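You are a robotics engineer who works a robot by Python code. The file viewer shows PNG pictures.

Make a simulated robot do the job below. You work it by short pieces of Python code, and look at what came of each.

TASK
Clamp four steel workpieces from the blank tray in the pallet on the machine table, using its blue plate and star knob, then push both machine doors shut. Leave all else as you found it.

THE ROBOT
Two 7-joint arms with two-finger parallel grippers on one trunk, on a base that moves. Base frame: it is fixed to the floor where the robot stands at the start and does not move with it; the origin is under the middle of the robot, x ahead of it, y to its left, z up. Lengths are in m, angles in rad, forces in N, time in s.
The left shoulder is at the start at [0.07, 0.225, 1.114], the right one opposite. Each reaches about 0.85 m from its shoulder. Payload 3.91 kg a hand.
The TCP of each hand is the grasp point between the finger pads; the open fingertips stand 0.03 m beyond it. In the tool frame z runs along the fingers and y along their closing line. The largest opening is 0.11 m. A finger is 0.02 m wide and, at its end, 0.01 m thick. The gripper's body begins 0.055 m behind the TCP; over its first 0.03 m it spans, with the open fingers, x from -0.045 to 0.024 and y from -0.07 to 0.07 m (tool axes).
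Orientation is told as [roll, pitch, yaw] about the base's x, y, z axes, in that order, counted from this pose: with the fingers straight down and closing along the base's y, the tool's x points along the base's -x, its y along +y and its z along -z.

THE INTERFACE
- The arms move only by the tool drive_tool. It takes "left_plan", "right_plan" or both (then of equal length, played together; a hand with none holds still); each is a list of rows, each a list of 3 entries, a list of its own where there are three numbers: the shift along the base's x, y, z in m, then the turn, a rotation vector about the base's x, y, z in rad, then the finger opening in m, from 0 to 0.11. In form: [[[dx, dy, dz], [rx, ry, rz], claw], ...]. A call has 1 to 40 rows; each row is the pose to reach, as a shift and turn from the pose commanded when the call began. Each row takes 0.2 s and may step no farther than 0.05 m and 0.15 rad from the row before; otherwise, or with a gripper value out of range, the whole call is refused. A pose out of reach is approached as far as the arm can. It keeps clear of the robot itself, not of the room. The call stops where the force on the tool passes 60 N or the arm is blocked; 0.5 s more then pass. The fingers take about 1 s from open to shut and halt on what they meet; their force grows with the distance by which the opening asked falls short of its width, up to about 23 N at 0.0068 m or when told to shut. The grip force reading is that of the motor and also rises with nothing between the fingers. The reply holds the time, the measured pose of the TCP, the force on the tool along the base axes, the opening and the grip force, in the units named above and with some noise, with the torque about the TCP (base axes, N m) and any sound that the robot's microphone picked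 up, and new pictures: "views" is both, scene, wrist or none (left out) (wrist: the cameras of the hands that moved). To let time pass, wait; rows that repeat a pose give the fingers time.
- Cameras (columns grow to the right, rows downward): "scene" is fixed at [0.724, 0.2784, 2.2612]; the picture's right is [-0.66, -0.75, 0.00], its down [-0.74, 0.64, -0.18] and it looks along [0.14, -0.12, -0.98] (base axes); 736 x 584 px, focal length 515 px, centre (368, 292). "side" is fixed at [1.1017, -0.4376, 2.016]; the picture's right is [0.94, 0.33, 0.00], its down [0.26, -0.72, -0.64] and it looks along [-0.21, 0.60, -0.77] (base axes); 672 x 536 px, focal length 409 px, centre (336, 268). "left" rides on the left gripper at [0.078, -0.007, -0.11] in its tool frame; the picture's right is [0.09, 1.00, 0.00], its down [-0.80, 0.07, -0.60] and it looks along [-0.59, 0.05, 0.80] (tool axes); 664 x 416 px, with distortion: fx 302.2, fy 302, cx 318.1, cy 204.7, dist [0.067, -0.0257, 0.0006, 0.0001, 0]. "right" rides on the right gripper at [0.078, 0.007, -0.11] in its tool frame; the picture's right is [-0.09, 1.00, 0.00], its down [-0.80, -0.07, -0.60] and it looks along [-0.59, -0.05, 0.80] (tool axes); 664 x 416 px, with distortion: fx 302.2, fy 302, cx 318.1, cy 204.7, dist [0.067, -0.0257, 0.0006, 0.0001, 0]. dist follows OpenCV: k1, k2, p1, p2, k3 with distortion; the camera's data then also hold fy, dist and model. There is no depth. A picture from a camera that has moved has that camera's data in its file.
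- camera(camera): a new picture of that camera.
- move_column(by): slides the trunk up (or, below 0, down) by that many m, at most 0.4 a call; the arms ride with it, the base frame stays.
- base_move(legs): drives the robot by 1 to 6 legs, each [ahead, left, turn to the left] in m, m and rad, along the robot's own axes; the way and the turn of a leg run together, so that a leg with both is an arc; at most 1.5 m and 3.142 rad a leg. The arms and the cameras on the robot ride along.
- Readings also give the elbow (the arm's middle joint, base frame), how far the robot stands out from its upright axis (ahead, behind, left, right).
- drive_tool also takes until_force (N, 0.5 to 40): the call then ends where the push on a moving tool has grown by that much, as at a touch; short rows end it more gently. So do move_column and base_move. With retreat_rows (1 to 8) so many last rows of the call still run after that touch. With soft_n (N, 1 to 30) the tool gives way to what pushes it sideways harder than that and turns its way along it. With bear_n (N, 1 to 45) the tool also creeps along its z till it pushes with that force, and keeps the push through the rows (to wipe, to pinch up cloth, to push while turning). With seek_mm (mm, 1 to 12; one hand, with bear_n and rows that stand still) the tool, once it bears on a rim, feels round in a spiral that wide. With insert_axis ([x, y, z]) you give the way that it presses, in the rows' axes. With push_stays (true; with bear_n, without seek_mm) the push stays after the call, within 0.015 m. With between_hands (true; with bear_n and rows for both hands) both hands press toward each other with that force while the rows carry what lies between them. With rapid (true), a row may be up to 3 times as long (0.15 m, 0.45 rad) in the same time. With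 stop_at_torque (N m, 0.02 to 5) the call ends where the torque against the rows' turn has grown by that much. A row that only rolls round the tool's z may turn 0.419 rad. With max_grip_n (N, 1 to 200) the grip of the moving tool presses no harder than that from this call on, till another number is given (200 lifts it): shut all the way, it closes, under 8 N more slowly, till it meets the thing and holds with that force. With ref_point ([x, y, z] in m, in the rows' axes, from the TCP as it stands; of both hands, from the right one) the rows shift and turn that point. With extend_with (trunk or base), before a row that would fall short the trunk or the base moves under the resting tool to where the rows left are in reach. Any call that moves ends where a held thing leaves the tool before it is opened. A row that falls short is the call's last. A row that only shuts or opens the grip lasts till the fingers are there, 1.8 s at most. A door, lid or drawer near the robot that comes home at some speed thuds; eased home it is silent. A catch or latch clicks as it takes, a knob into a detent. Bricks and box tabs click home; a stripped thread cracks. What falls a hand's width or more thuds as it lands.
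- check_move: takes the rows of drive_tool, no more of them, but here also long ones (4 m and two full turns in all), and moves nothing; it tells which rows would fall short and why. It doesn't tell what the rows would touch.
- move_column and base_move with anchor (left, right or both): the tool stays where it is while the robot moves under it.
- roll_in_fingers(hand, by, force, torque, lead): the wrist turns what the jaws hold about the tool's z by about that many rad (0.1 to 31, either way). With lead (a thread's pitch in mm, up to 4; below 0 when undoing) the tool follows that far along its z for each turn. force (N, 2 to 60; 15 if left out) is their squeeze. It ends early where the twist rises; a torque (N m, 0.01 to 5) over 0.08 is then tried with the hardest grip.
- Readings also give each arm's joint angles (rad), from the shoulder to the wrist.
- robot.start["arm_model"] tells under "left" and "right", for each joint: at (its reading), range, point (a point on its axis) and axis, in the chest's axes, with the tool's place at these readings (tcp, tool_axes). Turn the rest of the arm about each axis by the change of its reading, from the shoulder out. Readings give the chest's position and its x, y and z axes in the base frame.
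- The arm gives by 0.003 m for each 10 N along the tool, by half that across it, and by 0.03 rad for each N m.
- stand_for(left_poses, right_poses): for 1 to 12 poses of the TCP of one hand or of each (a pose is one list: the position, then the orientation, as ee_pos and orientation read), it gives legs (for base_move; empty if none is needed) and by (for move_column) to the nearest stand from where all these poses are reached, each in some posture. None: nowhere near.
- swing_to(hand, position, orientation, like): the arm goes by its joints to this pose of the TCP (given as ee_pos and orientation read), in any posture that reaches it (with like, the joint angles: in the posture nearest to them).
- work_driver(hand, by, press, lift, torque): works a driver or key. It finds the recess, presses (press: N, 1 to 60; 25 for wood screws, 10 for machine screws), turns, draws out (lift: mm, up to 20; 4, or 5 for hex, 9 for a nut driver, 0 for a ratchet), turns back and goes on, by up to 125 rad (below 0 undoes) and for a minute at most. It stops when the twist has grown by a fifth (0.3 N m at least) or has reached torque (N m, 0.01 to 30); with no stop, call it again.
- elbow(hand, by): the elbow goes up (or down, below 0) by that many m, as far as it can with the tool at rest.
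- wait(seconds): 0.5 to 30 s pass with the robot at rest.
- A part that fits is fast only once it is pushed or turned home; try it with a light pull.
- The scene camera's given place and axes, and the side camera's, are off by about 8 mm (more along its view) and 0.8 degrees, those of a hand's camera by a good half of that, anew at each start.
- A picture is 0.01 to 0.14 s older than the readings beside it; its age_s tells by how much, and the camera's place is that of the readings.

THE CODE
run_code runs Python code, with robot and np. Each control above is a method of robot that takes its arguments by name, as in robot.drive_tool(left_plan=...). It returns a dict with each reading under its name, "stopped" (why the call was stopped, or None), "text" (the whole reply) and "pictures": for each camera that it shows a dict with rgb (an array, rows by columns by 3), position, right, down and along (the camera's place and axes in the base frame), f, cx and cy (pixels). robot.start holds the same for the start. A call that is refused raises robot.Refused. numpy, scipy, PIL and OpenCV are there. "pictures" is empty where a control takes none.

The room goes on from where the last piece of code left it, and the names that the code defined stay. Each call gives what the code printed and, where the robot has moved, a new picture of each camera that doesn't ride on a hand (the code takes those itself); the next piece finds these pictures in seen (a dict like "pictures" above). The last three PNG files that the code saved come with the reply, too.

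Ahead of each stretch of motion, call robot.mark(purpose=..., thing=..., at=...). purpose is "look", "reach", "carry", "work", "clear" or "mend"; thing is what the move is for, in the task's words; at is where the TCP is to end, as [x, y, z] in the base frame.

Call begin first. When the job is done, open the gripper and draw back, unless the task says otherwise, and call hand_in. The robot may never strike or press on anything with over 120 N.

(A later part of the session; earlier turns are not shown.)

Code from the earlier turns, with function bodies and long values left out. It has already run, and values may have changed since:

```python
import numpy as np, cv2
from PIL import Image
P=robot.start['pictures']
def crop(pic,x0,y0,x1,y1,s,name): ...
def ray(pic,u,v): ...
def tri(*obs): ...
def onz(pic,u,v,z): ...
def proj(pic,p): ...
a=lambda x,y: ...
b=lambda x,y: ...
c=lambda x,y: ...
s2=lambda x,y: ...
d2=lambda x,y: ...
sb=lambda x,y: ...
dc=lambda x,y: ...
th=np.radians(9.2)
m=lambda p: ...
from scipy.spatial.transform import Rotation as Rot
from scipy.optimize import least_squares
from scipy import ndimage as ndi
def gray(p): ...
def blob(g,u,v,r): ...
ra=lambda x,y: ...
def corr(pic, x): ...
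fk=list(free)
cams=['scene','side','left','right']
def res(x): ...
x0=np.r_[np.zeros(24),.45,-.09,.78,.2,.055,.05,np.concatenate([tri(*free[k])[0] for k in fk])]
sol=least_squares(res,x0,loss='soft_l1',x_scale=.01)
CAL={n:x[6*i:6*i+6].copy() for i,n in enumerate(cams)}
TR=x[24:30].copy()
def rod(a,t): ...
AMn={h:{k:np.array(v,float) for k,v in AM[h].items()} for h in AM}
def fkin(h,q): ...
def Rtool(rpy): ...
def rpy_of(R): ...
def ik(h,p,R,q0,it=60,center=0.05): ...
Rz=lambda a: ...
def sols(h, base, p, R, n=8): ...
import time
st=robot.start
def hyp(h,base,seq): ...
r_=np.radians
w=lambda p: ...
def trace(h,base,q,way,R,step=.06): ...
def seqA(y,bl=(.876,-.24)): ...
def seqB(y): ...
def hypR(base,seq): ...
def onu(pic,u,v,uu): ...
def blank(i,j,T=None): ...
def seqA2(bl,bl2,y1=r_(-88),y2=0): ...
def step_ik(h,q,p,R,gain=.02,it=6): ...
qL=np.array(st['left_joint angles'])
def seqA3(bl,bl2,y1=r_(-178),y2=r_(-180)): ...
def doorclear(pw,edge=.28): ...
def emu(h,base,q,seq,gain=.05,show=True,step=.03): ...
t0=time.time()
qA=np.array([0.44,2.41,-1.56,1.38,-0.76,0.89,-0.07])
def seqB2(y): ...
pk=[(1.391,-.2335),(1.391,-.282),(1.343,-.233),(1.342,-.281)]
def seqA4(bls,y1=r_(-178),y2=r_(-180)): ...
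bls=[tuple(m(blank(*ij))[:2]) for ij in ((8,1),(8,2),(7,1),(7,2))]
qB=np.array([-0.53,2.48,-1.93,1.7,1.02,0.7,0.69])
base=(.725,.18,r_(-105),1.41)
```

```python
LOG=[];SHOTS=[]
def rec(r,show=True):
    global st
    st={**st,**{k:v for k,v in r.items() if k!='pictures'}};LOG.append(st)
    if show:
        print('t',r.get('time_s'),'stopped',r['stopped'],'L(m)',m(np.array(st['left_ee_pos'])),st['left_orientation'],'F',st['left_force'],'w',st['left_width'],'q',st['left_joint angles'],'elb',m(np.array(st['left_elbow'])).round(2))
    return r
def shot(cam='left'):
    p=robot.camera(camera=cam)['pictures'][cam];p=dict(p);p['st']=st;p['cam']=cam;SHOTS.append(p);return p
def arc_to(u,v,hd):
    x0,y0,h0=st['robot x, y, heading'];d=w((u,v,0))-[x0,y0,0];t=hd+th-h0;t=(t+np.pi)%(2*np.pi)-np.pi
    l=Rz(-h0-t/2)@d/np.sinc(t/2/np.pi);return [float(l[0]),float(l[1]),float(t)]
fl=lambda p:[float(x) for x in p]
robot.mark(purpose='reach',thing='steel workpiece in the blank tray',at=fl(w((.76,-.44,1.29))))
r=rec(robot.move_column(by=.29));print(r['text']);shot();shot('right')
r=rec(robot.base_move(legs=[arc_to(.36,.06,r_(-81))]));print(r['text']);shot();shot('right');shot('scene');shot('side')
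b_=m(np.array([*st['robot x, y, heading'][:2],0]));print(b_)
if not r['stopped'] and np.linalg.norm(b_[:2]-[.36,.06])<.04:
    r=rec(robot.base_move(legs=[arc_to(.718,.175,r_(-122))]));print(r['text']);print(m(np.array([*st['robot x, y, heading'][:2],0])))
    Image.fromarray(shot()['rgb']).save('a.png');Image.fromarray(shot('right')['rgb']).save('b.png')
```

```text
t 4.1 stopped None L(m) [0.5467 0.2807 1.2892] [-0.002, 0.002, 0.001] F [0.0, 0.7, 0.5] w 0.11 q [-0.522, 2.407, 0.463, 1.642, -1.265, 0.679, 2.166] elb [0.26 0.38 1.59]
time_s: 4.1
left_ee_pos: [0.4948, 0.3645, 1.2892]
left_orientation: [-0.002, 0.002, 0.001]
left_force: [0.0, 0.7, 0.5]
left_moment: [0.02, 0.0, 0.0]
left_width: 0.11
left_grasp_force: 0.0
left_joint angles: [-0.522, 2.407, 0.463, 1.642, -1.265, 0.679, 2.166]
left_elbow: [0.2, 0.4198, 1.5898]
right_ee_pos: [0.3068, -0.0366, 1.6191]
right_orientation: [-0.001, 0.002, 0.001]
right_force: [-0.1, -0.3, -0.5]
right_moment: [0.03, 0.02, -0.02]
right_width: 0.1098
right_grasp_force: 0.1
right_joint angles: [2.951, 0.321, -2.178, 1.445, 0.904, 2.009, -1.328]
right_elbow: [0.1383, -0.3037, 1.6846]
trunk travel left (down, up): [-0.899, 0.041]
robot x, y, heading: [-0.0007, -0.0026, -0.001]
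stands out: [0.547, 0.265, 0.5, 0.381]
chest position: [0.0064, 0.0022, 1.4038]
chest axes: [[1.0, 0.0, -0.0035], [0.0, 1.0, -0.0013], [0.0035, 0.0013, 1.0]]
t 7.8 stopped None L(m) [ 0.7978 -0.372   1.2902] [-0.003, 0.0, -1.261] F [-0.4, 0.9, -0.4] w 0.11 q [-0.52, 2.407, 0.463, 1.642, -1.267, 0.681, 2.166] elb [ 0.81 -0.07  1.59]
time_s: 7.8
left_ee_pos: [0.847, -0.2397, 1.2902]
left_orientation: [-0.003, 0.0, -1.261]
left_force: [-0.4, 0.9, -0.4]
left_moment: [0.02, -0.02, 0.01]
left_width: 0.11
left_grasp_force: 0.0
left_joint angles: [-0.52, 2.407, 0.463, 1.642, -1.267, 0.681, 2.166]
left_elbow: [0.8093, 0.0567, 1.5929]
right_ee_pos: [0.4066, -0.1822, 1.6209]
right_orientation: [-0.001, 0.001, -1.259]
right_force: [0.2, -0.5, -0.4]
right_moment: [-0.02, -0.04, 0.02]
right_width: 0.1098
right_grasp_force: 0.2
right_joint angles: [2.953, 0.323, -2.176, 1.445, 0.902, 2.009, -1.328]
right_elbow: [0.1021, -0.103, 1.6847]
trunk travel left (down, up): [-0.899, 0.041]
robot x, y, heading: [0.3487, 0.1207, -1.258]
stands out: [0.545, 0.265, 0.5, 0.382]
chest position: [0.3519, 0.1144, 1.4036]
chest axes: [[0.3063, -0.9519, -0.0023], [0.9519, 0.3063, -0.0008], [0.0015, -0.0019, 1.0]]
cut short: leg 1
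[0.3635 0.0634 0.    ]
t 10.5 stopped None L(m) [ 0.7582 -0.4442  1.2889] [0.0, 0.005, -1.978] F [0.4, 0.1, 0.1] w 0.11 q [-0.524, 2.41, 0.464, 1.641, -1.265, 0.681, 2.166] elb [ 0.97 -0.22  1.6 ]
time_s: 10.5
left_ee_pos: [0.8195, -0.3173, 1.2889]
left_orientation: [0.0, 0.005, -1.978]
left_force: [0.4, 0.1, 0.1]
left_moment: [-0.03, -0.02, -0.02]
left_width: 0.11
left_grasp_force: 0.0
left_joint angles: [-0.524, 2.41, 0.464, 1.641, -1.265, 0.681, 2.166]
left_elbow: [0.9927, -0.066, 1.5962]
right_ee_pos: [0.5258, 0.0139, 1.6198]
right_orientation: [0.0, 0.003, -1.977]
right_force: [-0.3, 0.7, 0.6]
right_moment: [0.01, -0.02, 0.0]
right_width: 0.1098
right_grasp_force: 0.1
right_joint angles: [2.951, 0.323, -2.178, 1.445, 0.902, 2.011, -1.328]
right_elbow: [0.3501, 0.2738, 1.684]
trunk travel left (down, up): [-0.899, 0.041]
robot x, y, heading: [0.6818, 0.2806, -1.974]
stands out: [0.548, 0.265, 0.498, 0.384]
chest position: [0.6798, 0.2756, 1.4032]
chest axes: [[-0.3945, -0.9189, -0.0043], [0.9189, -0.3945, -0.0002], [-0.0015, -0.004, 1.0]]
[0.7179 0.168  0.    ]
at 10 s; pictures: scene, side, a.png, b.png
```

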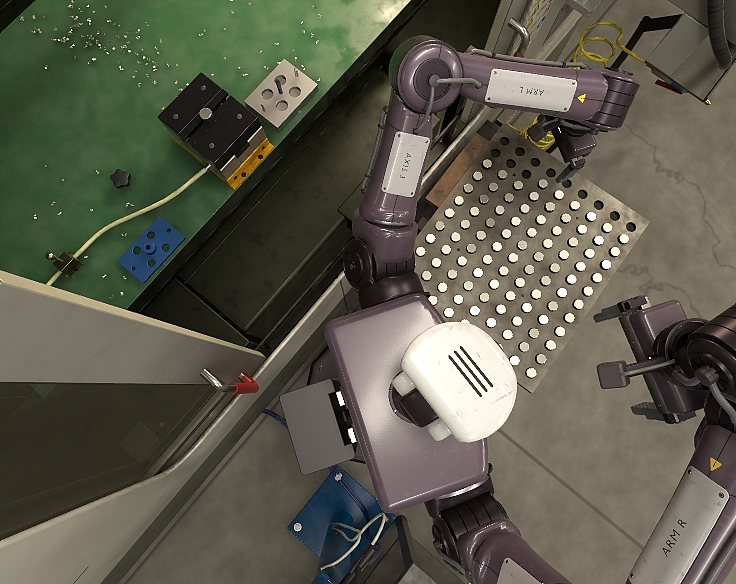

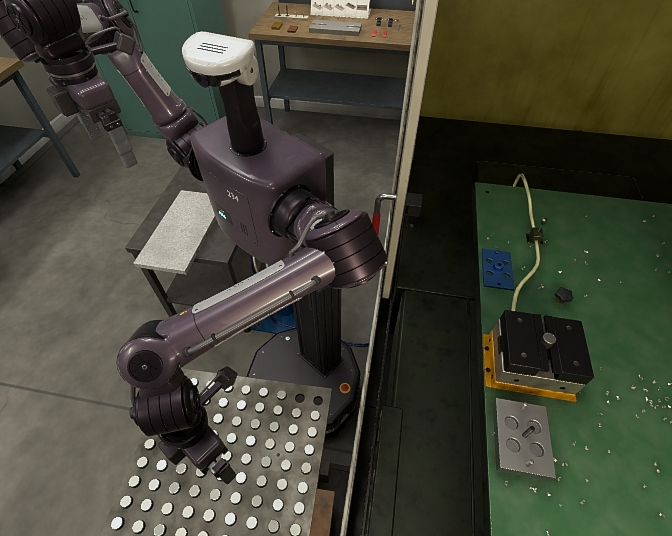

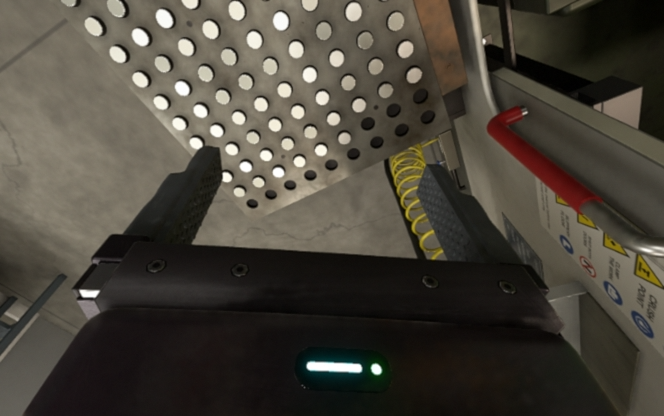

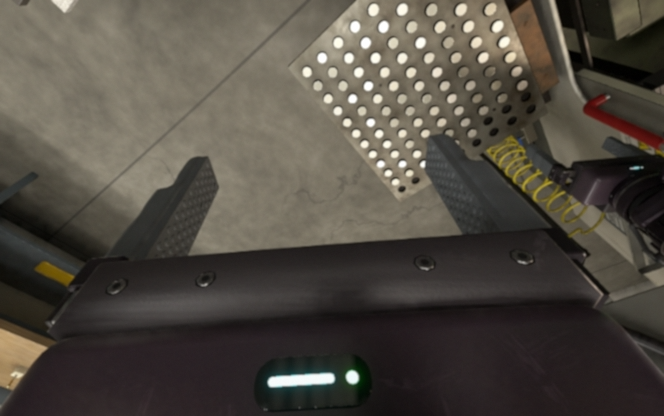

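```python
def fitcirc(pic,g,cen,r,dr,sign=-1,n=48,ang=None,thr=None):
    an=np.linspace(0,2*np.pi,n,endpoint=False) if ang is None else ang
    cen=np.array(cen,float);dirs=np.stack([np.cos(an),np.sin(an),0*an],1)
    for it in range(2):
        rs=np.linspace(r-dr,r+dr,41)
        uv=proj(pic,(cen+dirs[:,None]*rs[None,:,None]).reshape(-1,3))
        if uv.min()<1 or uv[:,0].max()>g.shape[1]-2 or uv[:,1].max()>g.shape[0]-2: return None
        pr=ndi.map_coordinates(g,[uv[:,1],uv[:,0]],order=1).reshape(len(an),-1)
        gr=ndi.gaussian_filter1d(pr,2,axis=1,order=1);gr=np.abs(gr) if sign==0 else sign*gr
        k=gr[:,2:-2].argmax(1)+2;i=np.arange(len(an));sg=gr[i,k]
        den=gr[i,k-1]-2*sg+gr[i,k+1];off=np.clip(.5*(gr[i,k-1]-gr[i,k+1])/np.where(den==0,1,den),-1,1)
        E=cen[:2]+dirs[:,:2]*(rs[k]+off*(rs[1]-rs[0]))[:,None]
        s=least_squares(lambda x:np.hypot(*(E-x[:2]).T)-x[2],[*cen[:2],r],loss='cauchy',f_scale=.0003)
        cen[:2]=s.x[:2];r=s.x[2];dr=max(dr*.6,.0012)
    return cen,r,float(np.mean(np.abs(s.fun)<.0005)),float(np.median(sg)),E
def detect(pic,cal,T,gone=()):
    q=corr(pic,cal);g=gray(pic);out={}
    for i in range(9):
        for j in range(11):
            if (i,j) in [(7,0),(8,0),(8,10),(7,10),(6,10)]+list(gone): continue
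            p=blank(i,j,T);d=p-q['position']
            if d@q['along']<.62*np.linalg.norm(d): continue
            f=fitcirc(q,g,p,.0128,.007)
            if f and f[2]>.8 and abs(f[1]-.0128)<.0012 and np.linalg.norm(f[0]-p)<.012: out[(i,j)]=(proj(q,f[0])[0],f[1],f[0]-p)
    return out
for k,p in enumerate(SHOTS):
    if p['cam'] in('left','right'):
        p['det']=detect(p,CAL[p['cam']],TR);d=p['det']
        print(k,p['cam'],len(d),*( [np.median([v[1] for v in d.values()]),np.median([v[2] for v in d.values()],0)] if d else []))
def cur(h='left'): return np.array(st[h+'_ee_pos']),Rtool(st[h+'_orientation'])
def Rm(y): return Rtool([0,0,y+th])
def chk(seq,h='left'):
    p0,Ra=cur(h)
    return robot.check_move(**{h+'_plan':[[fl(w(p)-p0),fl(Rot.from_matrix((Rm(y) if np.isscalar(y) else Rz(th)@y)@Ra.T).as_rotvec()),.04] for p,y in seq]})['text']
def basem():
    c_=m(np.array(st['chest position']));return (c_[0],c_[1],st['robot x, y, heading'][2]-th,c_[2])
bls=[tuple(m(blank(*ij))[:2]) for ij in ((8,1),(8,2),(8,3),(8,4))]
sq=seqA4(bls);sq[0]=((.96,-.26,1.07),r_(-155))
print(chk(sq[:20]));print(emu('left',basem(),st['left_joint angles'],sq)[:4])
```

```text
0 left 0
1 right 0
2 left 26 0.013180096063479656 [0.0049 0.0051 0.    ]
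3 right 3 0.013119492124159297 [0.0014 0.0016 0.    ]
6 left 23 0.013135546105936242 [0.0072 0.0012 0.    ]
7 right 2 0.013259747751086834 [0.003  0.0025 0.    ]
every row is in reach
[ 0.96 -0.26  1.07] [ 0.28  2.11 -0.98  2.31 -0.76  0.01  1.4 ] err 0.000 sv 0.093 elbow [ 1.11 -0.13  1.54] j5 [ 0.96 -0.26  1.34]
[ 0.8753 -0.1905  0.9   ] [ 0.06  1.42 -1.02  2.09 -0.74 -0.56  0.95] err 0.000 sv 0.086 elbow [ 1.11 -0.18  1.34] j5 [ 0.9  -0.22  1.15]
[ 0.8753 -0.1905  0.815 ] [ 0.03  1.2  -1.08  1.8  -0.59 -0.57  0.75] err 0.000 sv 0.105 elbow [ 1.09 -0.17  1.28] j5 [ 0.91 -0.22  1.07]
[ 0.8753 -0.1905  0.88  ] [ 0.05  1.37 -1.03  2.03 -0.7  -0.57  0.9 ] err 0.000 sv 0.090 elbow [ 1.11 -0.18  1.33] j5 [ 0.9  -0.22  1.13]
[ 1.08 -0.25  1.  ] [-0.02  2.09 -1.25  2.03 -0.26  0.08  0.74] err 0.000 sv 0.116 elbow [ 1.09 -0.16  1.54] j5 [ 1.08 -0.25  1.26]
[ 1.26 -0.27  1.17] [ 0.05  2.41 -1.53  1.69 -0.11  0.73  0.52] err 0.000 sv 0.136 elbow [ 1.06 -0.12  1.61] j5 [ 1.22 -0.25  1.42]
[ 1.391  -0.2335  1.2   ] [ 0.21  2.23 -1.84  1.21 -0.    1.    0.4 ] err 0.000 sv 0.102 elbow [ 1.1  -0.11  1.57] j5 [ 1.33 -0.21  1.43]
[ 1.391  -0.2335  1.125 ] [ 0.29  2.08 -1.91  1.17  0.01  0.89  0.41] err 0.000 sv 0.093 elbow [ 1.12 -0.12  1.53] j5 [ 1.34 -0.21  1.36]
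[ 1.391  -0.2335  1.2   ] [ 0.21  2.23 -1.84  1.21 -0.    1.    0.4 ] err 0.000 sv 0.102 elbow [ 1.1  -0.11  1.57] j5 [ 1.33 -0.21  1.43]
[ 1.26 -0.27  1.17] [ 0.05  2.41 -1.53  1.69 -0.1   0.73  0.53] err 0.000 sv 0.136 elbow [ 1.05 -0.12  1.61] j5 [ 1.22 -0.24  1.42]
[ 1.08 -0.25  1.  ] [ 0.01  2.09 -1.26  2.03 -0.28  0.08  0.73] err 0.000 sv 0.116 elbow [ 1.09 -0.16  1.54] j5 [ 1.08 -0.25  1.26]
[ 0.8771 -0.2393  0.9   ] [ 0.07  1.39 -0.91  1.98 -0.84 -0.47  0.92] err 0.000 sv 0.094 elbow [ 1.11 -0.18  1.34] j5 [ 0.9  -0.27  1.16]
[ 0.8771 -0.2393  0.815 ] [ 0.06  1.17 -0.97  1.69 -0.7  -0.5   0.71] err 0.000 sv 0.114 elbow [ 1.09 -0.17  1.27] j5 [ 0.9  -0.26  1.07]
[ 0.8771 -0.2393  0.88  ] [ 0.06  1.34 -0.92  1.92 -0.81 -0.48  0.87] err 0.000 sv 0.098 elbow [ 1.1  -0.18  1.32] j5 [ 0.9  -0.27  1.14]
[ 1.08 -0.25  1.  ] [-0.06  2.1  -1.23  2.04 -0.24  0.08  0.75] err 0.000 sv 0.116 elbow [ 1.09 -0.17  1.54] j5 [ 1.08 -0.25  1.26]
[ 1.26 -0.27  1.17] [ 0.03  2.42 -1.54  1.69 -0.07  0.73  0.54] err 0.000 sv 0.136 elbow [ 1.05 -0.12  1.61] j5 [ 1.22 -0.24  1.42]
[ 1.391 -0.282  1.2  ] [ 0.13  2.14 -1.73  1.08 -0.01  1.06  0.47] err 0.000 sv 0.094 elbow [ 1.1  -0.13  1.55] j5 [ 1.33 -0.25  1.43]
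[ 1.391 -0.282  1.125] [ 0.19  1.99 -1.78  1.03 -0.    0.95  0.48] err 0.000 sv 0.085 elbow [ 1.12 -0.14  1.51] j5 [ 1.34 -0.25  1.36]
[ 1.391 -0.282  1.2  ] [ 0.13  2.14 -1.73  1.08 -0.01  1.06  0.47] err 0.000 sv 0.094 elbow [ 1.1  -0.13  1.55] j5 [ 1.33 -0.25  1.43]
[ 1.26 -0.27  1.17] [ 0.02  2.42 -1.54  1.69 -0.07  0.73  0.54] err 0.000 sv 0.136 elbow [ 1.05 -0.12  1.61] j5 [ 1.22 -0.24  1.42]
[ 1.08 -0.25  1.  ] [-0.03  2.1  -1.25  2.04 -0.26  0.08  0.74] err 0.000 sv 0.116 elbow [ 1.09 -0.16  1.54] j5 [ 1.08 -0.25  1.26]
[ 0.879  -0.2881  0.9   ] [ 0.08  1.32 -0.78  1.84 -0.95 -0.41  0.84] err 0.000 sv 0.097 elbow [ 1.1  -0.18  1.32] j5 [ 0.9  -0.31  1.16]
[ 0.879  -0.2881  0.815 ] [ 0.09  1.11 -0.86  1.56 -0.8  -0.45  0.63] err 0.000 sv 0.116 elbow [ 1.08 -0.17  1.26] j5 [ 0.91 -0.31  1.07]
[ 0.879  -0.2881  0.88  ] [ 0.08  1.27 -0.8   1.78 -0.92 -0.43  0.8 ] err 0.000 sv 0.102 elbow [ 1.1  -0.18  1.3 ] j5 [ 0.9  -0.31  1.14]
[ 1.08 -0.25  1.  ] [-0.11  2.11 -1.21  2.04 -0.21  0.08  0.77] err 0.000 sv 0.116 elbow [ 1.08 -0.17  1.54] j5 [ 1.08 -0.25  1.26]
[ 1.26 -0.27  1.17] [-0.01  2.42 -1.54  1.69 -0.02  0.73  0.57] err 0.000 sv 0.136 elbow [ 1.05 -0.13  1.62] j5 [ 1.22 -0.24  1.42]
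[ 1.343 -0.233  1.2  ] [ 0.09  2.34 -1.77  1.44  0.07  0.9   0.48] err 0.000 sv 0.120 elbow [ 1.07 -0.11  1.6 ] j5 [ 1.29 -0.21  1.44]
[ 1.343 -0.233  1.125] [ 0.13  2.18 -1.8   1.41  0.07  0.77  0.49] err 0.000 sv 0.115 elbow [ 1.1  -0.13  1.56] j5 [ 1.3  -0.21  1.37]
[ 1.343 -0.233  1.2  ] [ 0.09  2.34 -1.77  1.44  0.08  0.9   0.49] err 0.000 sv 0.120 elbow [ 1.07 -0.12  1.6 ] j5 [ 1.29 -0.21  1.44]
[ 1.26 -0.27  1.17] [-0.02  2.42 -1.55  1.69  0.    0.73  0.58] err 0.000 sv 0.136 elbow [ 1.05 -0.13  1.62] j5 [ 1.22 -0.24  1.42]
[ 1.08 -0.25  1.  ] [-0.1   2.11 -1.21  2.04 -0.22  0.08  0.77] err 0.000 sv 0.116 elbow [ 1.08 -0.17  1.54] j5 [ 1.08 -0.25  1.26]
[ 0.8808 -0.337   0.9   ] [ 0.09  1.22 -0.62  1.67 -1.08 -0.4   0.72] err 0.000 sv 0.095 elbow [ 1.09 -0.18  1.29] j5 [ 0.9  -0.36  1.16]
[ 0.8808 -0.337   0.815 ] [ 0.12  1.02 -0.72  1.39 -0.91 -0.44  0.5 ] err 0.000 sv 0.110 elbow [ 1.06 -0.18  1.24] j5 [ 0.91 -0.35  1.07]
[ 0.8808 -0.337   0.88  ] [ 0.1   1.17 -0.65  1.61 -1.04 -0.41  0.67] err 0.000 sv 0.101 elbow [ 1.08 -0.18  1.28] j5 [ 0.9  -0.35  1.14]
[ 1.08 -0.25  1.  ] [-0.2   2.13 -1.16  2.04 -0.15  0.09  0.8 ] err 0.000 sv 0.116 elbow [ 1.07 -0.18  1.54] j5 [ 1.08 -0.25  1.26]
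[ 1.26 -0.27  1.17] [-0.07  2.42 -1.55  1.69  0.07  0.73  0.62] err 0.000 sv 0.136 elbow [ 1.04 -0.14  1.61] j5 [ 1.22 -0.24  1.42]
[ 1.342 -0.281  1.2  ] [ 0.    2.28 -1.67  1.33  0.11  0.94  0.59] err 0.000 sv 0.113 elbow [ 1.07 -0.14  1.58] j5 [ 1.29 -0.25  1.43]
[ 1.342 -0.281  1.125] [ 0.01  2.12 -1.67  1.3   0.11  0.82  0.59] err 0.000 sv 0.109 elbow [ 1.1  -0.15  1.54] j5 [ 1.3  -0.25  1.37]
[ 1.342 -0.281  1.2  ] [ 0.    2.28 -1.67  1.33  0.12  0.94  0.6 ] err 0.000 sv 0.113 elbow [ 1.07 -0.14  1.58] j5 [ 1.29 -0.25  1.43]
(0.15, 0.0, 0.056, 0.326)
at 10 s; pictures: scene, side
```

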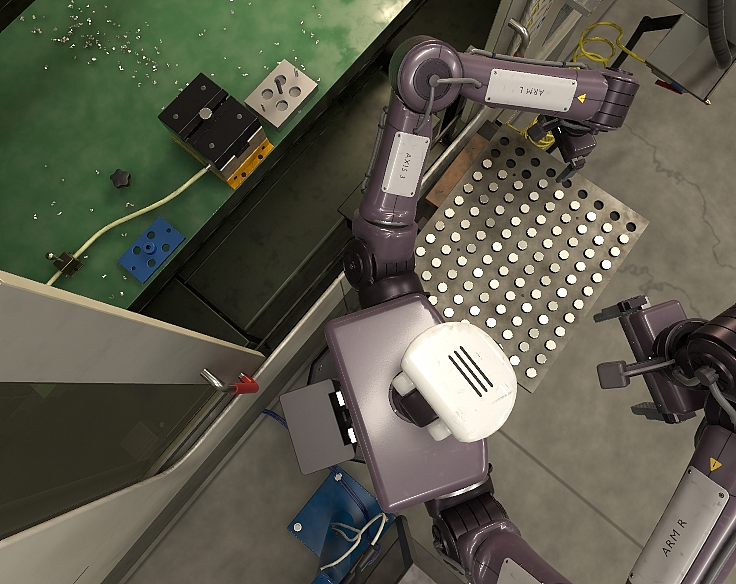

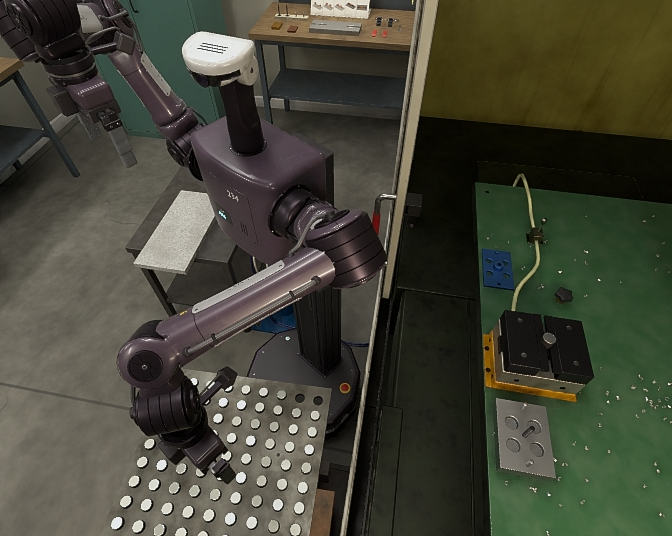

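```python
from scipy.interpolate import PchipInterpolator
GRIP={'left':.11,'right':.11}
def rows_for(seq,h='left',grip=None,vmax=.045,n=None):
    p0,Ra=cur(h);X=[np.zeros(6)]
    for p,y in seq:
        Rn=Ra if y is None else (Rm(y) if np.isscalar(y) else Rz(th)@y)
        X.append(np.r_[w(p)-p0,Rot.from_matrix(Rn@Ra.T).as_rotvec()])
    X=np.array(X);cost=lambda X:np.maximum(np.linalg.norm(np.diff(X[:,:3],axis=0),axis=1)/vmax,np.linalg.norm(np.diff(X[:,3:],axis=0),axis=1)/.135)
    s=np.r_[0,np.cumsum(cost(X)+1e-6)];Y=PchipInterpolator(s,X)(np.linspace(0,s[-1],400));s=np.r_[0,np.cumsum(cost(Y)+1e-9)]
    def prof(n):
        k=np.arange(n);return np.minimum(1,np.minimum((k+1)*.45,(n-k)*.36))
    if n is None:
        n=1
        while prof(n).sum()<s[-1]: n+=1
    f=np.cumsum(prof(n))/prof(n).sum();Q=np.stack([np.interp(f*s[-1],s,Y[:,k]) for k in range(6)],1)
    g=GRIP[h] if grip is None else grip
    return [[fl(q[:3]),fl(q[3:]),float(g)] for q in Q]
def go(seq,h='left',grip=None,vmax=.045,show=True,**kw):
    rows=rows_for(seq,h,grip,vmax);GRIP[h]=rows[-1][2]
    return rec(robot.drive_tool(**{h+'_plan':rows},**kw),show)
YT=r_(-177.8)
b0=m(blank(8,1))+[.004,.001,0]
robot.mark(purpose='reach',thing='steel workpiece in the blank tray',at=fl(w((*b0[:2],.82))))
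go([((.94,-.27,1.08),r_(-155)),((*b0[:2],.89),YT)],grip=.044)
p=shot();crop(p,0,0,664,416,2,'a.png')
```

```text
t 14.1 stopped None L(m) [ 0.883  -0.1866  0.8927] [-0.003, -0.008, -2.938] F [-0.3, 0.2, -0.7] w 0.0442 q [0.026, 1.426, -1.021, 2.079, -0.682, -0.557, 0.929] elb [ 1.11 -0.18  1.35]
at 14 s; pictures: scene, side, a.png
```

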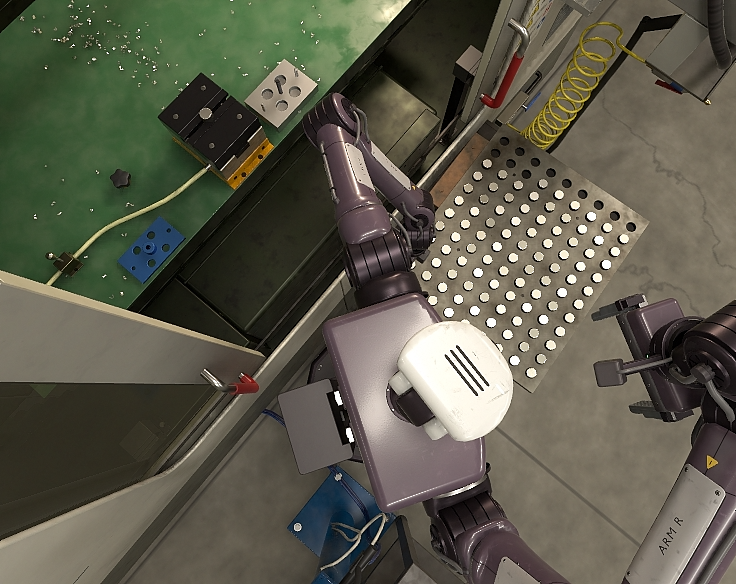

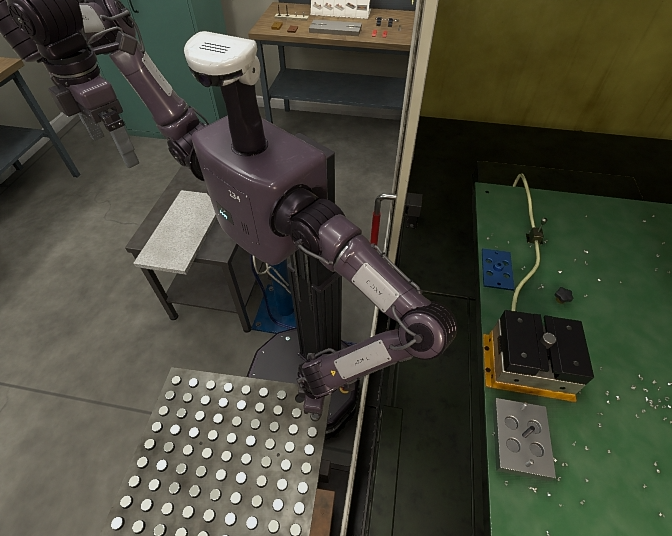

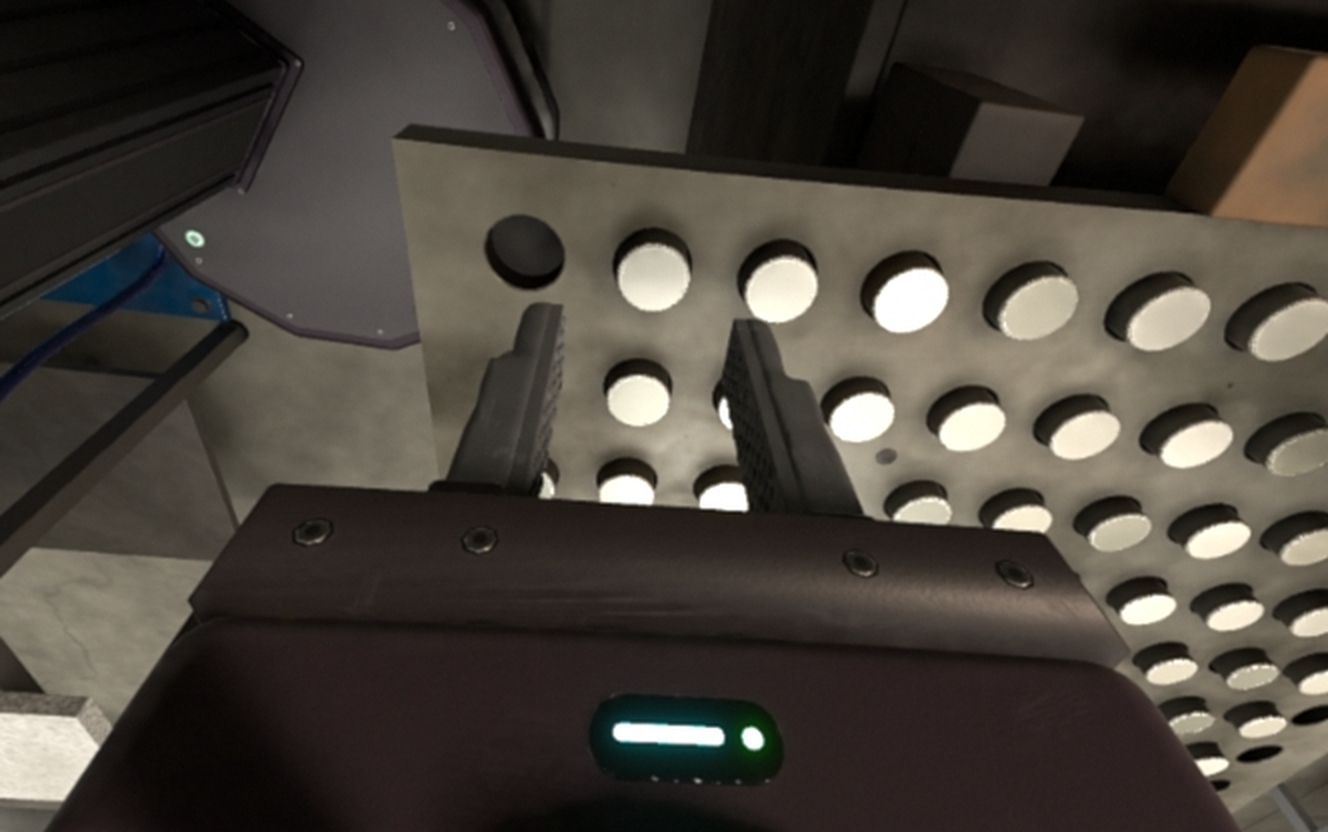

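```python
p=SHOTS[-1];p['det']=detect(p,CAL['left'],TR);d=p['det']
for k,v in d.items(): print(k,v)
crop(p,230,130,440,270,6,'a.png');crop(SHOTS[6],170,130,480,270,4,'b.png')
def tool2w(pic,x):
    s=pic['st'];h=pic['cam'];return np.array(s[h+'_ee_pos'])+np.atleast_2d(x)@Rtool(s[h+'_orientation']).T
for pic in (p,SHOTS[6]):
    ww=pic['st']['left_width']/2
    X=tool2w(pic,[[.01,-ww,.03],[.01,ww,.03],[-.01,-ww,.03],[-.01,ww,.03]])
    print(proj(pic,X),proj(corr(pic,CAL['left']),X))
    s=pic['st'];Rt=Rtool(s['left_orientation']);print(Rt.T@(pic['position']-s['left_ee_pos']),Rt.T@pic['right'],Rt.T@pic['down'],Rt.T@pic['along'])
print(robot.camera(camera='left')['text'])
```

```text
(7, 1) (array([318.7607, 200.147 ]), np.float64(0.013039661031246132), array([ 0.0023, -0.0064,  0.    ]))
(7, 3) (array([430.5868, 208.7099]), np.float64(0.013077193412374885), array([ 0.0018, -0.0042,  0.    ]))
(7, 4) (array([485.548, 213.559]), np.float64(0.012963752968854757), array([ 0.0008, -0.003 ,  0.    ]))
(7, 5) (array([542.0021, 217.6173]), np.float64(0.013039268506716065), array([ 0.001 , -0.0024,  0.    ]))
(7, 6) (array([597.8691, 222.2389]), np.float64(0.012924839693009796), array([ 0.0005, -0.0021,  0.    ]))
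(8, 1) (array([326.3816, 138.7487]), np.float64(0.013003142073842672), array([ 0.0007, -0.007 ,  0.    ]))
(8, 2) (array([390.1218, 145.0071]), np.float64(0.012987714920682122), array([-0.0002, -0.0055,  0.    ]))
(8, 3) (array([454.9201, 150.3905]), np.float64(0.012992195605091898), array([-0.0005, -0.0051,  0.    ]))
(8, 4) (array([518.6991, 154.2278]), np.float64(0.012991966498322767), array([ 0.0001, -0.0033,  0.    ]))
(8, 5) (array([583.9151, 159.823 ]), np.float64(0.012999573735698976), array([-0.0003, -0.0036,  0.    ]))
[[272.7012 148.4965]
 [360.197  155.4729]
 [272.7895 182.3886]
 [353.905  188.3517]] [[269.8807 153.5244]
 [354.9883 160.2491]
 [270.0708 186.2778]
 [349.1878 192.0064]]
[ 0.0789 -0.0057 -0.1086] [ 0.0881  0.9961 -0.002 ] [-0.8022  0.0698 -0.5929] [-0.5905  0.0539  0.8052]
[[203.8036 140.0795]
 [422.3127 158.232 ]
 [209.0619 175.0204]
 [411.4505 190.5755]] [[202.7448 145.4048]
 [415.2715 162.9142]
 [207.8096 179.1699]
 [405.1996 194.1313]]
[ 0.0787 -0.0046 -0.1096] [0.0899 0.9959 0.0009] [-0.8001  0.0727 -0.5954] [-0.5931  0.0527  0.8034]
taken
at 14 s; pictures: a.png, b.png
```

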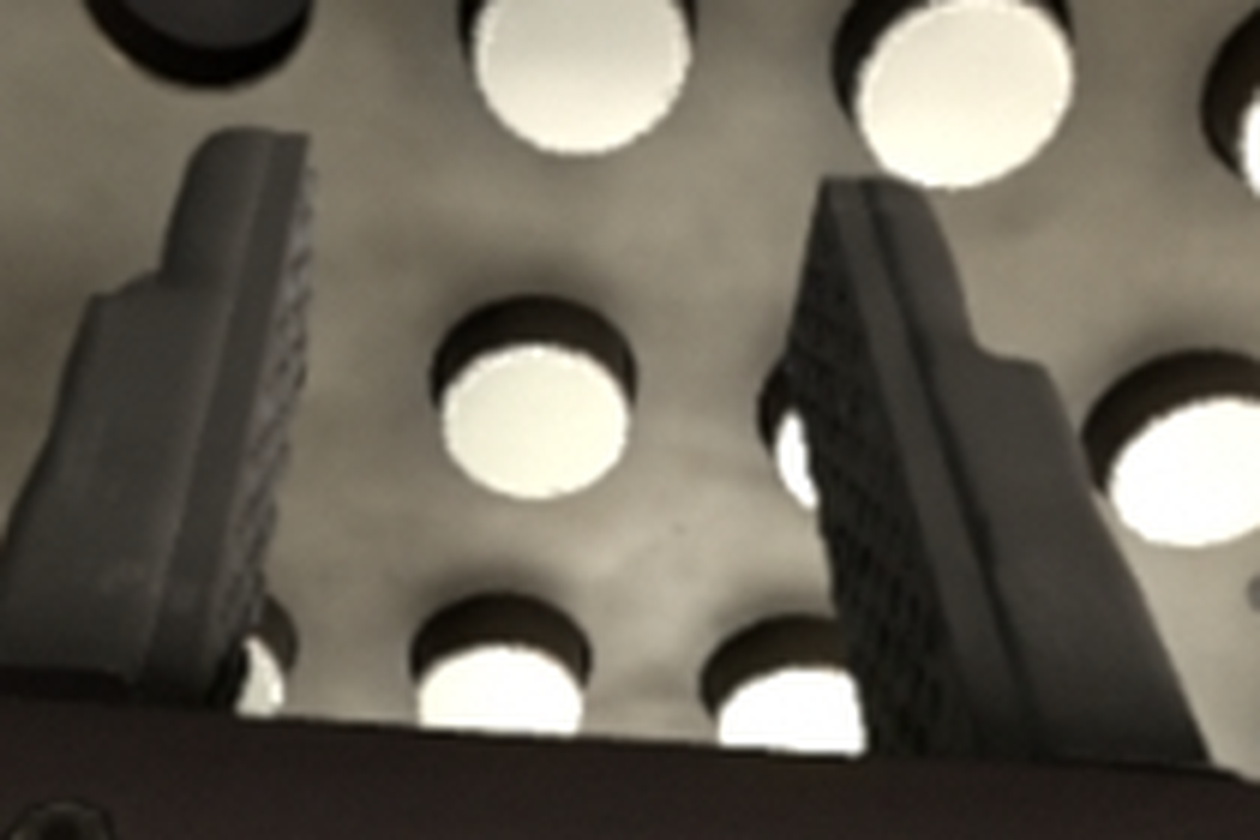

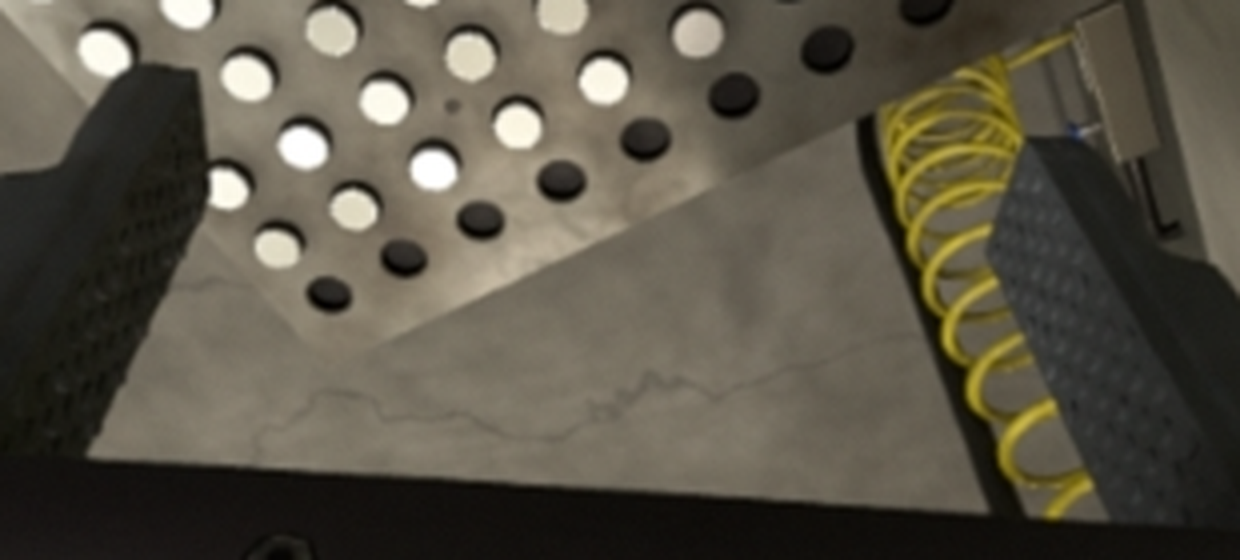

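```python
for k in range(6):
    r=robot.camera(camera='left');pic=r['pictures']['left']
    Rt=Rtool(st['left_orientation']);print(pic['position'],pic['along'],pic['right'],Rt.T@(pic['position']-st['left_ee_pos']),blob(gray(pic),326,138,23))
print(r.keys())
for pic in [dict(P['left'],st=robot.start)]+[s for s in SHOTS if s['cam']=='left']:
    s=pic['st'];Rt=Rtool(s['left_orientation']);print(Rt.T@(pic['position']-s['left_ee_pos']),Rt.T@pic['right'],Rt.T@pic['down'],Rt.T@pic['along'])
print(LOG[-1]['text'])
```

```text
[ 0.9785 -0.0216  1.0007] [-0.5742 -0.1711 -0.8006] [ 0.2877 -0.9577 -0.0017] [ 0.0789 -0.0057 -0.1086] (np.float64(326.63734082908775), np.float64(139.03599523707274))
[ 0.9785 -0.0216  1.0007] [-0.5742 -0.1711 -0.8006] [ 0.2877 -0.9577 -0.0017] [ 0.0789 -0.0057 -0.1086] (np.float64(326.63285594979845), np.float64(139.02322709201115))
[ 0.9785 -0.0216  1.0007] [-0.5742 -0.1711 -0.8006] [ 0.2877 -0.9577 -0.0017] [ 0.0789 -0.0057 -0.1086] (np.float64(326.6395208756411), np.float64(139.03181771245653))
[ 0.9785 -0.0216  1.0007] [-0.5742 -0.1711 -0.8006] [ 0.2877 -0.9577 -0.0017] [ 0.0789 -0.0057 -0.1086] (np.float64(326.6336455603986), np.float64(139.0263319508062))
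[ 0.9785 -0.0216  1.0007] [-0.5742 -0.1711 -0.8006] [ 0.2877 -0.9577 -0.0017] [ 0.0789 -0.0057 -0.1086] (np.float64(326.65167250103923), np.float64(139.04483821210553))
[ 0.9785 -0.0216  1.0007] [-0.5742 -0.1711 -0.8006] [ 0.2877 -0.9577 -0.0017] [ 0.0789 -0.0057 -0.1086] (np.float64(326.6398985434206), np.float64(139.02671249287408))
dict_keys(['stopped', 'text', 'taken', 'pictures'])
[ 0.0771 -0.0051 -0.1094] [ 0.0863  0.9963 -0.0011] [-0.8006  0.0687 -0.5953] [-0.593   0.0523  0.8035]
[ 0.078  -0.0068 -0.108 ] [ 0.0866  0.9963 -0.001 ] [-0.8012  0.0691 -0.5943] [-0.5921  0.0523  0.8042]
[ 0.0782 -0.0064 -0.1086] [ 0.0892  0.996  -0.0014] [-0.8007  0.0709 -0.595 ] [-0.5925  0.0541  0.8037]
[ 0.0787 -0.0046 -0.1096] [0.0899 0.9959 0.0009] [-0.8001  0.0727 -0.5954] [-0.5931  0.0527  0.8034]
[ 0.0789 -0.0057 -0.1086] [ 0.0881  0.9961 -0.002 ] [-0.8022  0.0698 -0.5929] [-0.5905  0.0539  0.8052]
time_s: 14.1
left_ee_pos: [0.9015, -0.043, 0.8927]
left_orientation: [-0.003, -0.008, -2.938]
left_force: [-0.3, 0.2, -0.7]
left_moment: [-0.01, 0.01, 0.02]
left_width: 0.0442
left_grasp_force: 0.1
left_joint angles: [0.026, 1.426, -1.021, 2.079, -0.682, -0.557, 0.929]
left_elbow: [1.1276, 0.0007, 1.3452]
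right_ee_pos: [0.5287, 0.0153, 1.6198]
right_orientation: [-0.002, 0.001, -1.977]
right_force: [0.4, -0.2, -0.6]
right_moment: [0.0, 0.03, 0.04]
right_width: 0.1098
right_grasp_force: 0.0
right_joint angles: [2.948, 0.321, -2.18, 1.442, 0.904, 2.011, -1.33]
right_elbow: [0.3468, 0.2762, 1.6875]
left joints allow a turn about the tool's z of: [3.84, -2.094]
trunk travel left (down, up): [-0.899, 0.041]
robot x, y, heading: [0.682, 0.2807, -1.974]
stands out: [0.369, 0.265, 0.592, 0.381]
chest position: [0.6832, 0.2782, 1.4036]
chest axes: [[-0.3944, -0.9189, -0.0022], [0.9189, -0.3944, -0.0014], [0.0005, -0.0026, 1.0]]
at 14 s; pictures: none, as the robot has not moved
```

```python
c5,s5=np.cos(r_(5)),np.sin(r_(5));sa,ca=.5955,np.sqrt(1-.5955**2)
MC=np.array([[s5,c5,0],[-ca*c5,ca*s5,-sa],[-sa*c5,sa*s5,ca]]).T;PC=np.array([.078*c5,-.078*s5,-.11])
def campose(pic):
    M=Rot.from_matrix(np.stack([pic['right'],pic['down'],pic['along']],1)).as_matrix();Rt=M@MC.T
    return np.array(pic['position'])-Rt@PC,Rt
TOOLPIC=dict(P['left'],position=PC,right=MC[:,0],down=MC[:,1],along=MC[:,2])
fing=[(1,-.055,(218.75,147)),(1,.055,(426.25,164)),(-1,-.055,(221.75,174.5)),(-1,.055,(417,190.75)),(1,-.0221,(280.7,152)),(1,.0221,(366.8,159.2))]
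LS=[s for s in SHOTS if s['cam']=='left' and len(s.get('det',()))>4]
n0=len(x0)
def res2(x):
    r=list(res(x[:n0]));cal=x[12:18];xt,dl,rb=x[n0:n0+3];r+=[(xt-.008)/.002,dl/.0007]
    q=corr(TOOLPIC,cal)
    for sx,y,uv in fing: r+=list((proj(q,[sx*xt,y+np.sign(y)*dl,.03])[0]-uv)/(.6 if sx>0 else 1.5))
    for k,s in enumerate(LS):
        e=x[n0+3+6*k:n0+9+6*k];r+=list(e/np.array([.0007]*3+[.0015]*3)/(2.5 if k==0 else 1))
        q=corr(s,cal+e);X=np.array([blank(*ij,x[24:30]) for ij in s['det']]);uv=np.array([v[0] for v in s['det'].values()])
        sig=np.hypot(.2,.0004*302/((X-q['position'])@q['along']))
        r+=list(((proj(q,X)-uv)/sig[:,None]).ravel())
    return np.array(r)
sol2=least_squares(res2,np.r_[sol.x,.008,0,0,np.zeros(6*len(LS))],loss='soft_l1',x_scale=.01);x=sol2.x
print(x[:24].reshape(4,6),x[24:30],x[n0:n0+3],x[n0+3:].reshape(-1,6),np.sqrt(np.mean(sol2.fun**2)))
nr=len(sol.fun);print(sol2.fun[nr:nr+14])
cov=np.linalg.pinv(sol2.jac.T@sol2.jac);print(np.sqrt(np.diag(cov))[12:30])
CAL={n:x[6*i:6*i+6].copy() for i,n in enumerate(cams)};TR=x[24:30].copy()
W={k:p for k,p in zip(fk,x[30:n0].reshape(-1,3))}
for k in fk[:19]: print(k,m(W[k]))
p=SHOTS[-1];d=detect(p,CAL['left'],TR)
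for k,v in d.items(): print(k,v[1],m(blank(*k)+v[2]),v[2])
print('tcp',m(campose(p)[0]),rpy_of(campose(p)[1]))
q=corr(p,CAL['left']);g=gray(p)
for z in (.782,.786,.79): f=fitcirc(q,g,np.r_[blank(8,0)[:2],z],.014,.004,sign=1);print(z,f[0]-blank(8,0),f[1:4])
```

```text
[[ 0.012   0.0068  0.0057 -0.003  -0.      0.0105]
 [-0.0012  0.0003  0.0022 -0.0069 -0.0006  0.0025]
 [-0.0028 -0.0011 -0.011  -0.0014  0.0018 -0.0014]
 [-0.0002  0.0007 -0.0012 -0.0007  0.0043  0.0102]] [ 0.4402 -0.0911  0.7991  0.1986  0.0567  0.0486] [ 0.0086  0.0014 -0.1892] [[ 0.0003  0.001  -0.0011 -0.0016  0.0008 -0.0008]
 [-0.      0.0009 -0.0002 -0.002  -0.0003  0.    ]
 [-0.0004 -0.0001  0.0005 -0.     -0.0018 -0.0002]] 0.4835555873295882
[ 0.2776  1.9544 -0.2887 -0.0343 -0.2407 -0.5864  0.1199  0.1144  0.0795
 -0.8811  0.4003  0.4515  0.0113 -0.0688]
[0.0004 0.0005 0.0013 0.0022 0.002  0.0018 0.0016 0.0018 0.0016 0.0018
 0.0019 0.0018 0.0011 0.0009 0.0015 0.0019 0.0001 0.0001]
pal_c1 [ 1.3098 -0.1823  1.0981]
pal_c2 [ 1.4187 -0.1831  1.0999]
pal_c3 [ 1.4184 -0.3323  1.099 ]
pal_c4 [ 1.3092 -0.332   1.096 ]
stud top [ 1.3646 -0.2577  1.1488]
stud base [ 1.3645 -0.2578  1.0975]
pinL top [ 1.3659 -0.1968  1.1214]
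pinR top [ 1.3642 -0.317   1.1223]
h1 [ 1.3401 -0.2332  1.0989]
h2 [ 1.3881 -0.234   1.0993]
h3 [ 1.3879 -0.282   1.099 ]
h4 [ 1.3392 -0.2816  1.0993]
knob [1.5138 0.1518 1.101 ]
boss [1.3483 0.2338 1.0933]
bp1 [1.3065 0.3057 1.0767]
bp2 [1.3889 0.3046 1.0798]
bp3 [1.3879 0.1619 1.0788]
bp4 [1.3059 0.1629 1.0739]
vise_wp [ 1.3988 -0.0745  1.2137]
(6, 6) 0.013524794351644876 [ 0.7702 -0.4401  0.7991] [-0.0004 -0.0013  0.    ]
(7, 1) 0.01336253304995875 [ 0.8184 -0.1946  0.7991] [ 0.0004 -0.0008  0.    ]
(7, 3) 0.013380257908381772 [ 0.8223 -0.2921  0.7991] [ 0.0005 -0.001   0.    ]
(7, 4) 0.013250937335135732 [ 0.8235 -0.3404  0.7991] [-0.0001 -0.0009  0.    ]
(7, 5) 0.0133143428662906 [ 0.8257 -0.3896  0.7991] [ 0.0004 -0.0014  0.    ]
(7, 6) 0.013190424671178562 [ 0.8274 -0.4389  0.7991] [ 0.0002 -0.0021  0.    ]
(8, 1) 0.013300373115036167 [ 0.8752 -0.1926  0.7991] [ 0.0005 -0.0009  0.    ]
(8, 2) 0.013270980965036733 [ 0.8764 -0.2409  0.7991] [-0.0002 -0.0007  0.    ]
(8, 3) 0.013260033697676608 [ 0.8782 -0.2902  0.7991] [-0.0001 -0.0014  0.    ]
(8, 4) 0.013248532627760571 [ 0.881  -0.3382  0.7991] [ 0.0007 -0.0007  0.    ]
(8, 5) 0.013258891228989638 [ 0.8825 -0.388   0.7991] [ 0.0006 -0.0019  0.    ]
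tcp [ 0.8846 -0.1879  0.8911] [-0.0013 -0.0047 -2.937 ]
0.782 [-0.0022 -0.0001 -0.0171] (np.float64(0.015303133202552761), 1.0, 5.1008650576428565)
0.786 [-0.0004 -0.0004 -0.0131] (np.float64(0.015032457499364597), 1.0, 5.190921802410351)
0.79 [ 0.0014 -0.0007 -0.0091] (np.float64(0.014761157545763648), 1.0, 5.267658408580285)
at 14 s; pictures: none, as the robot has not moved
```

```python
def shot(cam='left'):
    global st
    p=dict(robot.camera(camera=cam)['pictures'][cam]);p['st']=st;p['cam']=cam;SHOTS.append(p)
    if cam=='left':
        t,R=campose(p);p['dt']=Rtool(st['left_orientation']).T@(t-st['left_ee_pos'])
    return p
b0=np.array([.8749,-.1922])
go([((*b0,.842),YT)],grip=.036,vmax=.03)
p=shot();print(m(campose(p)[0]),rpy_of(campose(p)[1]),p['dt']);p['det']=detect(p,CAL['left'],TR)
for k,v in p['det'].items(): print(k,v[1],m(blank(*k)+v[2]),v[2])
crop(p,0,0,664,416,2,'a.png')
```

```text
t 15.3 stopped None L(m) [ 0.8743 -0.1923  0.8402] [0.002, 0.002, -2.946] F [0.0, 0.7, -0.3] w 0.0357 q [0.028, 1.262, -1.044, 1.897, -0.639, -0.583, 0.81] elb [ 1.1  -0.17  1.3 ]
[ 0.8757 -0.1931  0.8408] [ 0.001   0.0014 -2.9454] [ 0.0013  0.0009 -0.0006]
(7, 1) 0.013453883916326192 [ 0.8171 -0.1943  0.7991] [-0.0011 -0.0007  0.    ]
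(7, 3) 0.013289079521014638 [ 0.8211 -0.2925  0.7991] [-0.0005 -0.0016  0.    ]
(7, 4) 0.013227967098022325 [ 0.8225 -0.3411  0.7991] [-0.001  -0.0018  0.    ]
(7, 5) 0.013266428130197364 [ 0.8247 -0.3904  0.7991] [-0.0005 -0.0024  0.    ]
(8, 1) 0.013306054520588442 [ 0.8741 -0.1923  0.7991] [-0.0006 -0.0008  0.    ]
(8, 2) 0.013259995482998338 [ 0.8755 -0.2411  0.7991] [-0.001 -0.001  0.   ]
(8, 3) 0.013233210934698064 [ 0.8774 -0.2906  0.7991] [-0.0008 -0.002   0.    ]
(8, 4) 0.0132642165263433 [ 0.8803 -0.3389  0.7991] [ 0.0002 -0.0015  0.    ]
at 15 s; pictures: scene, side, a.png
```

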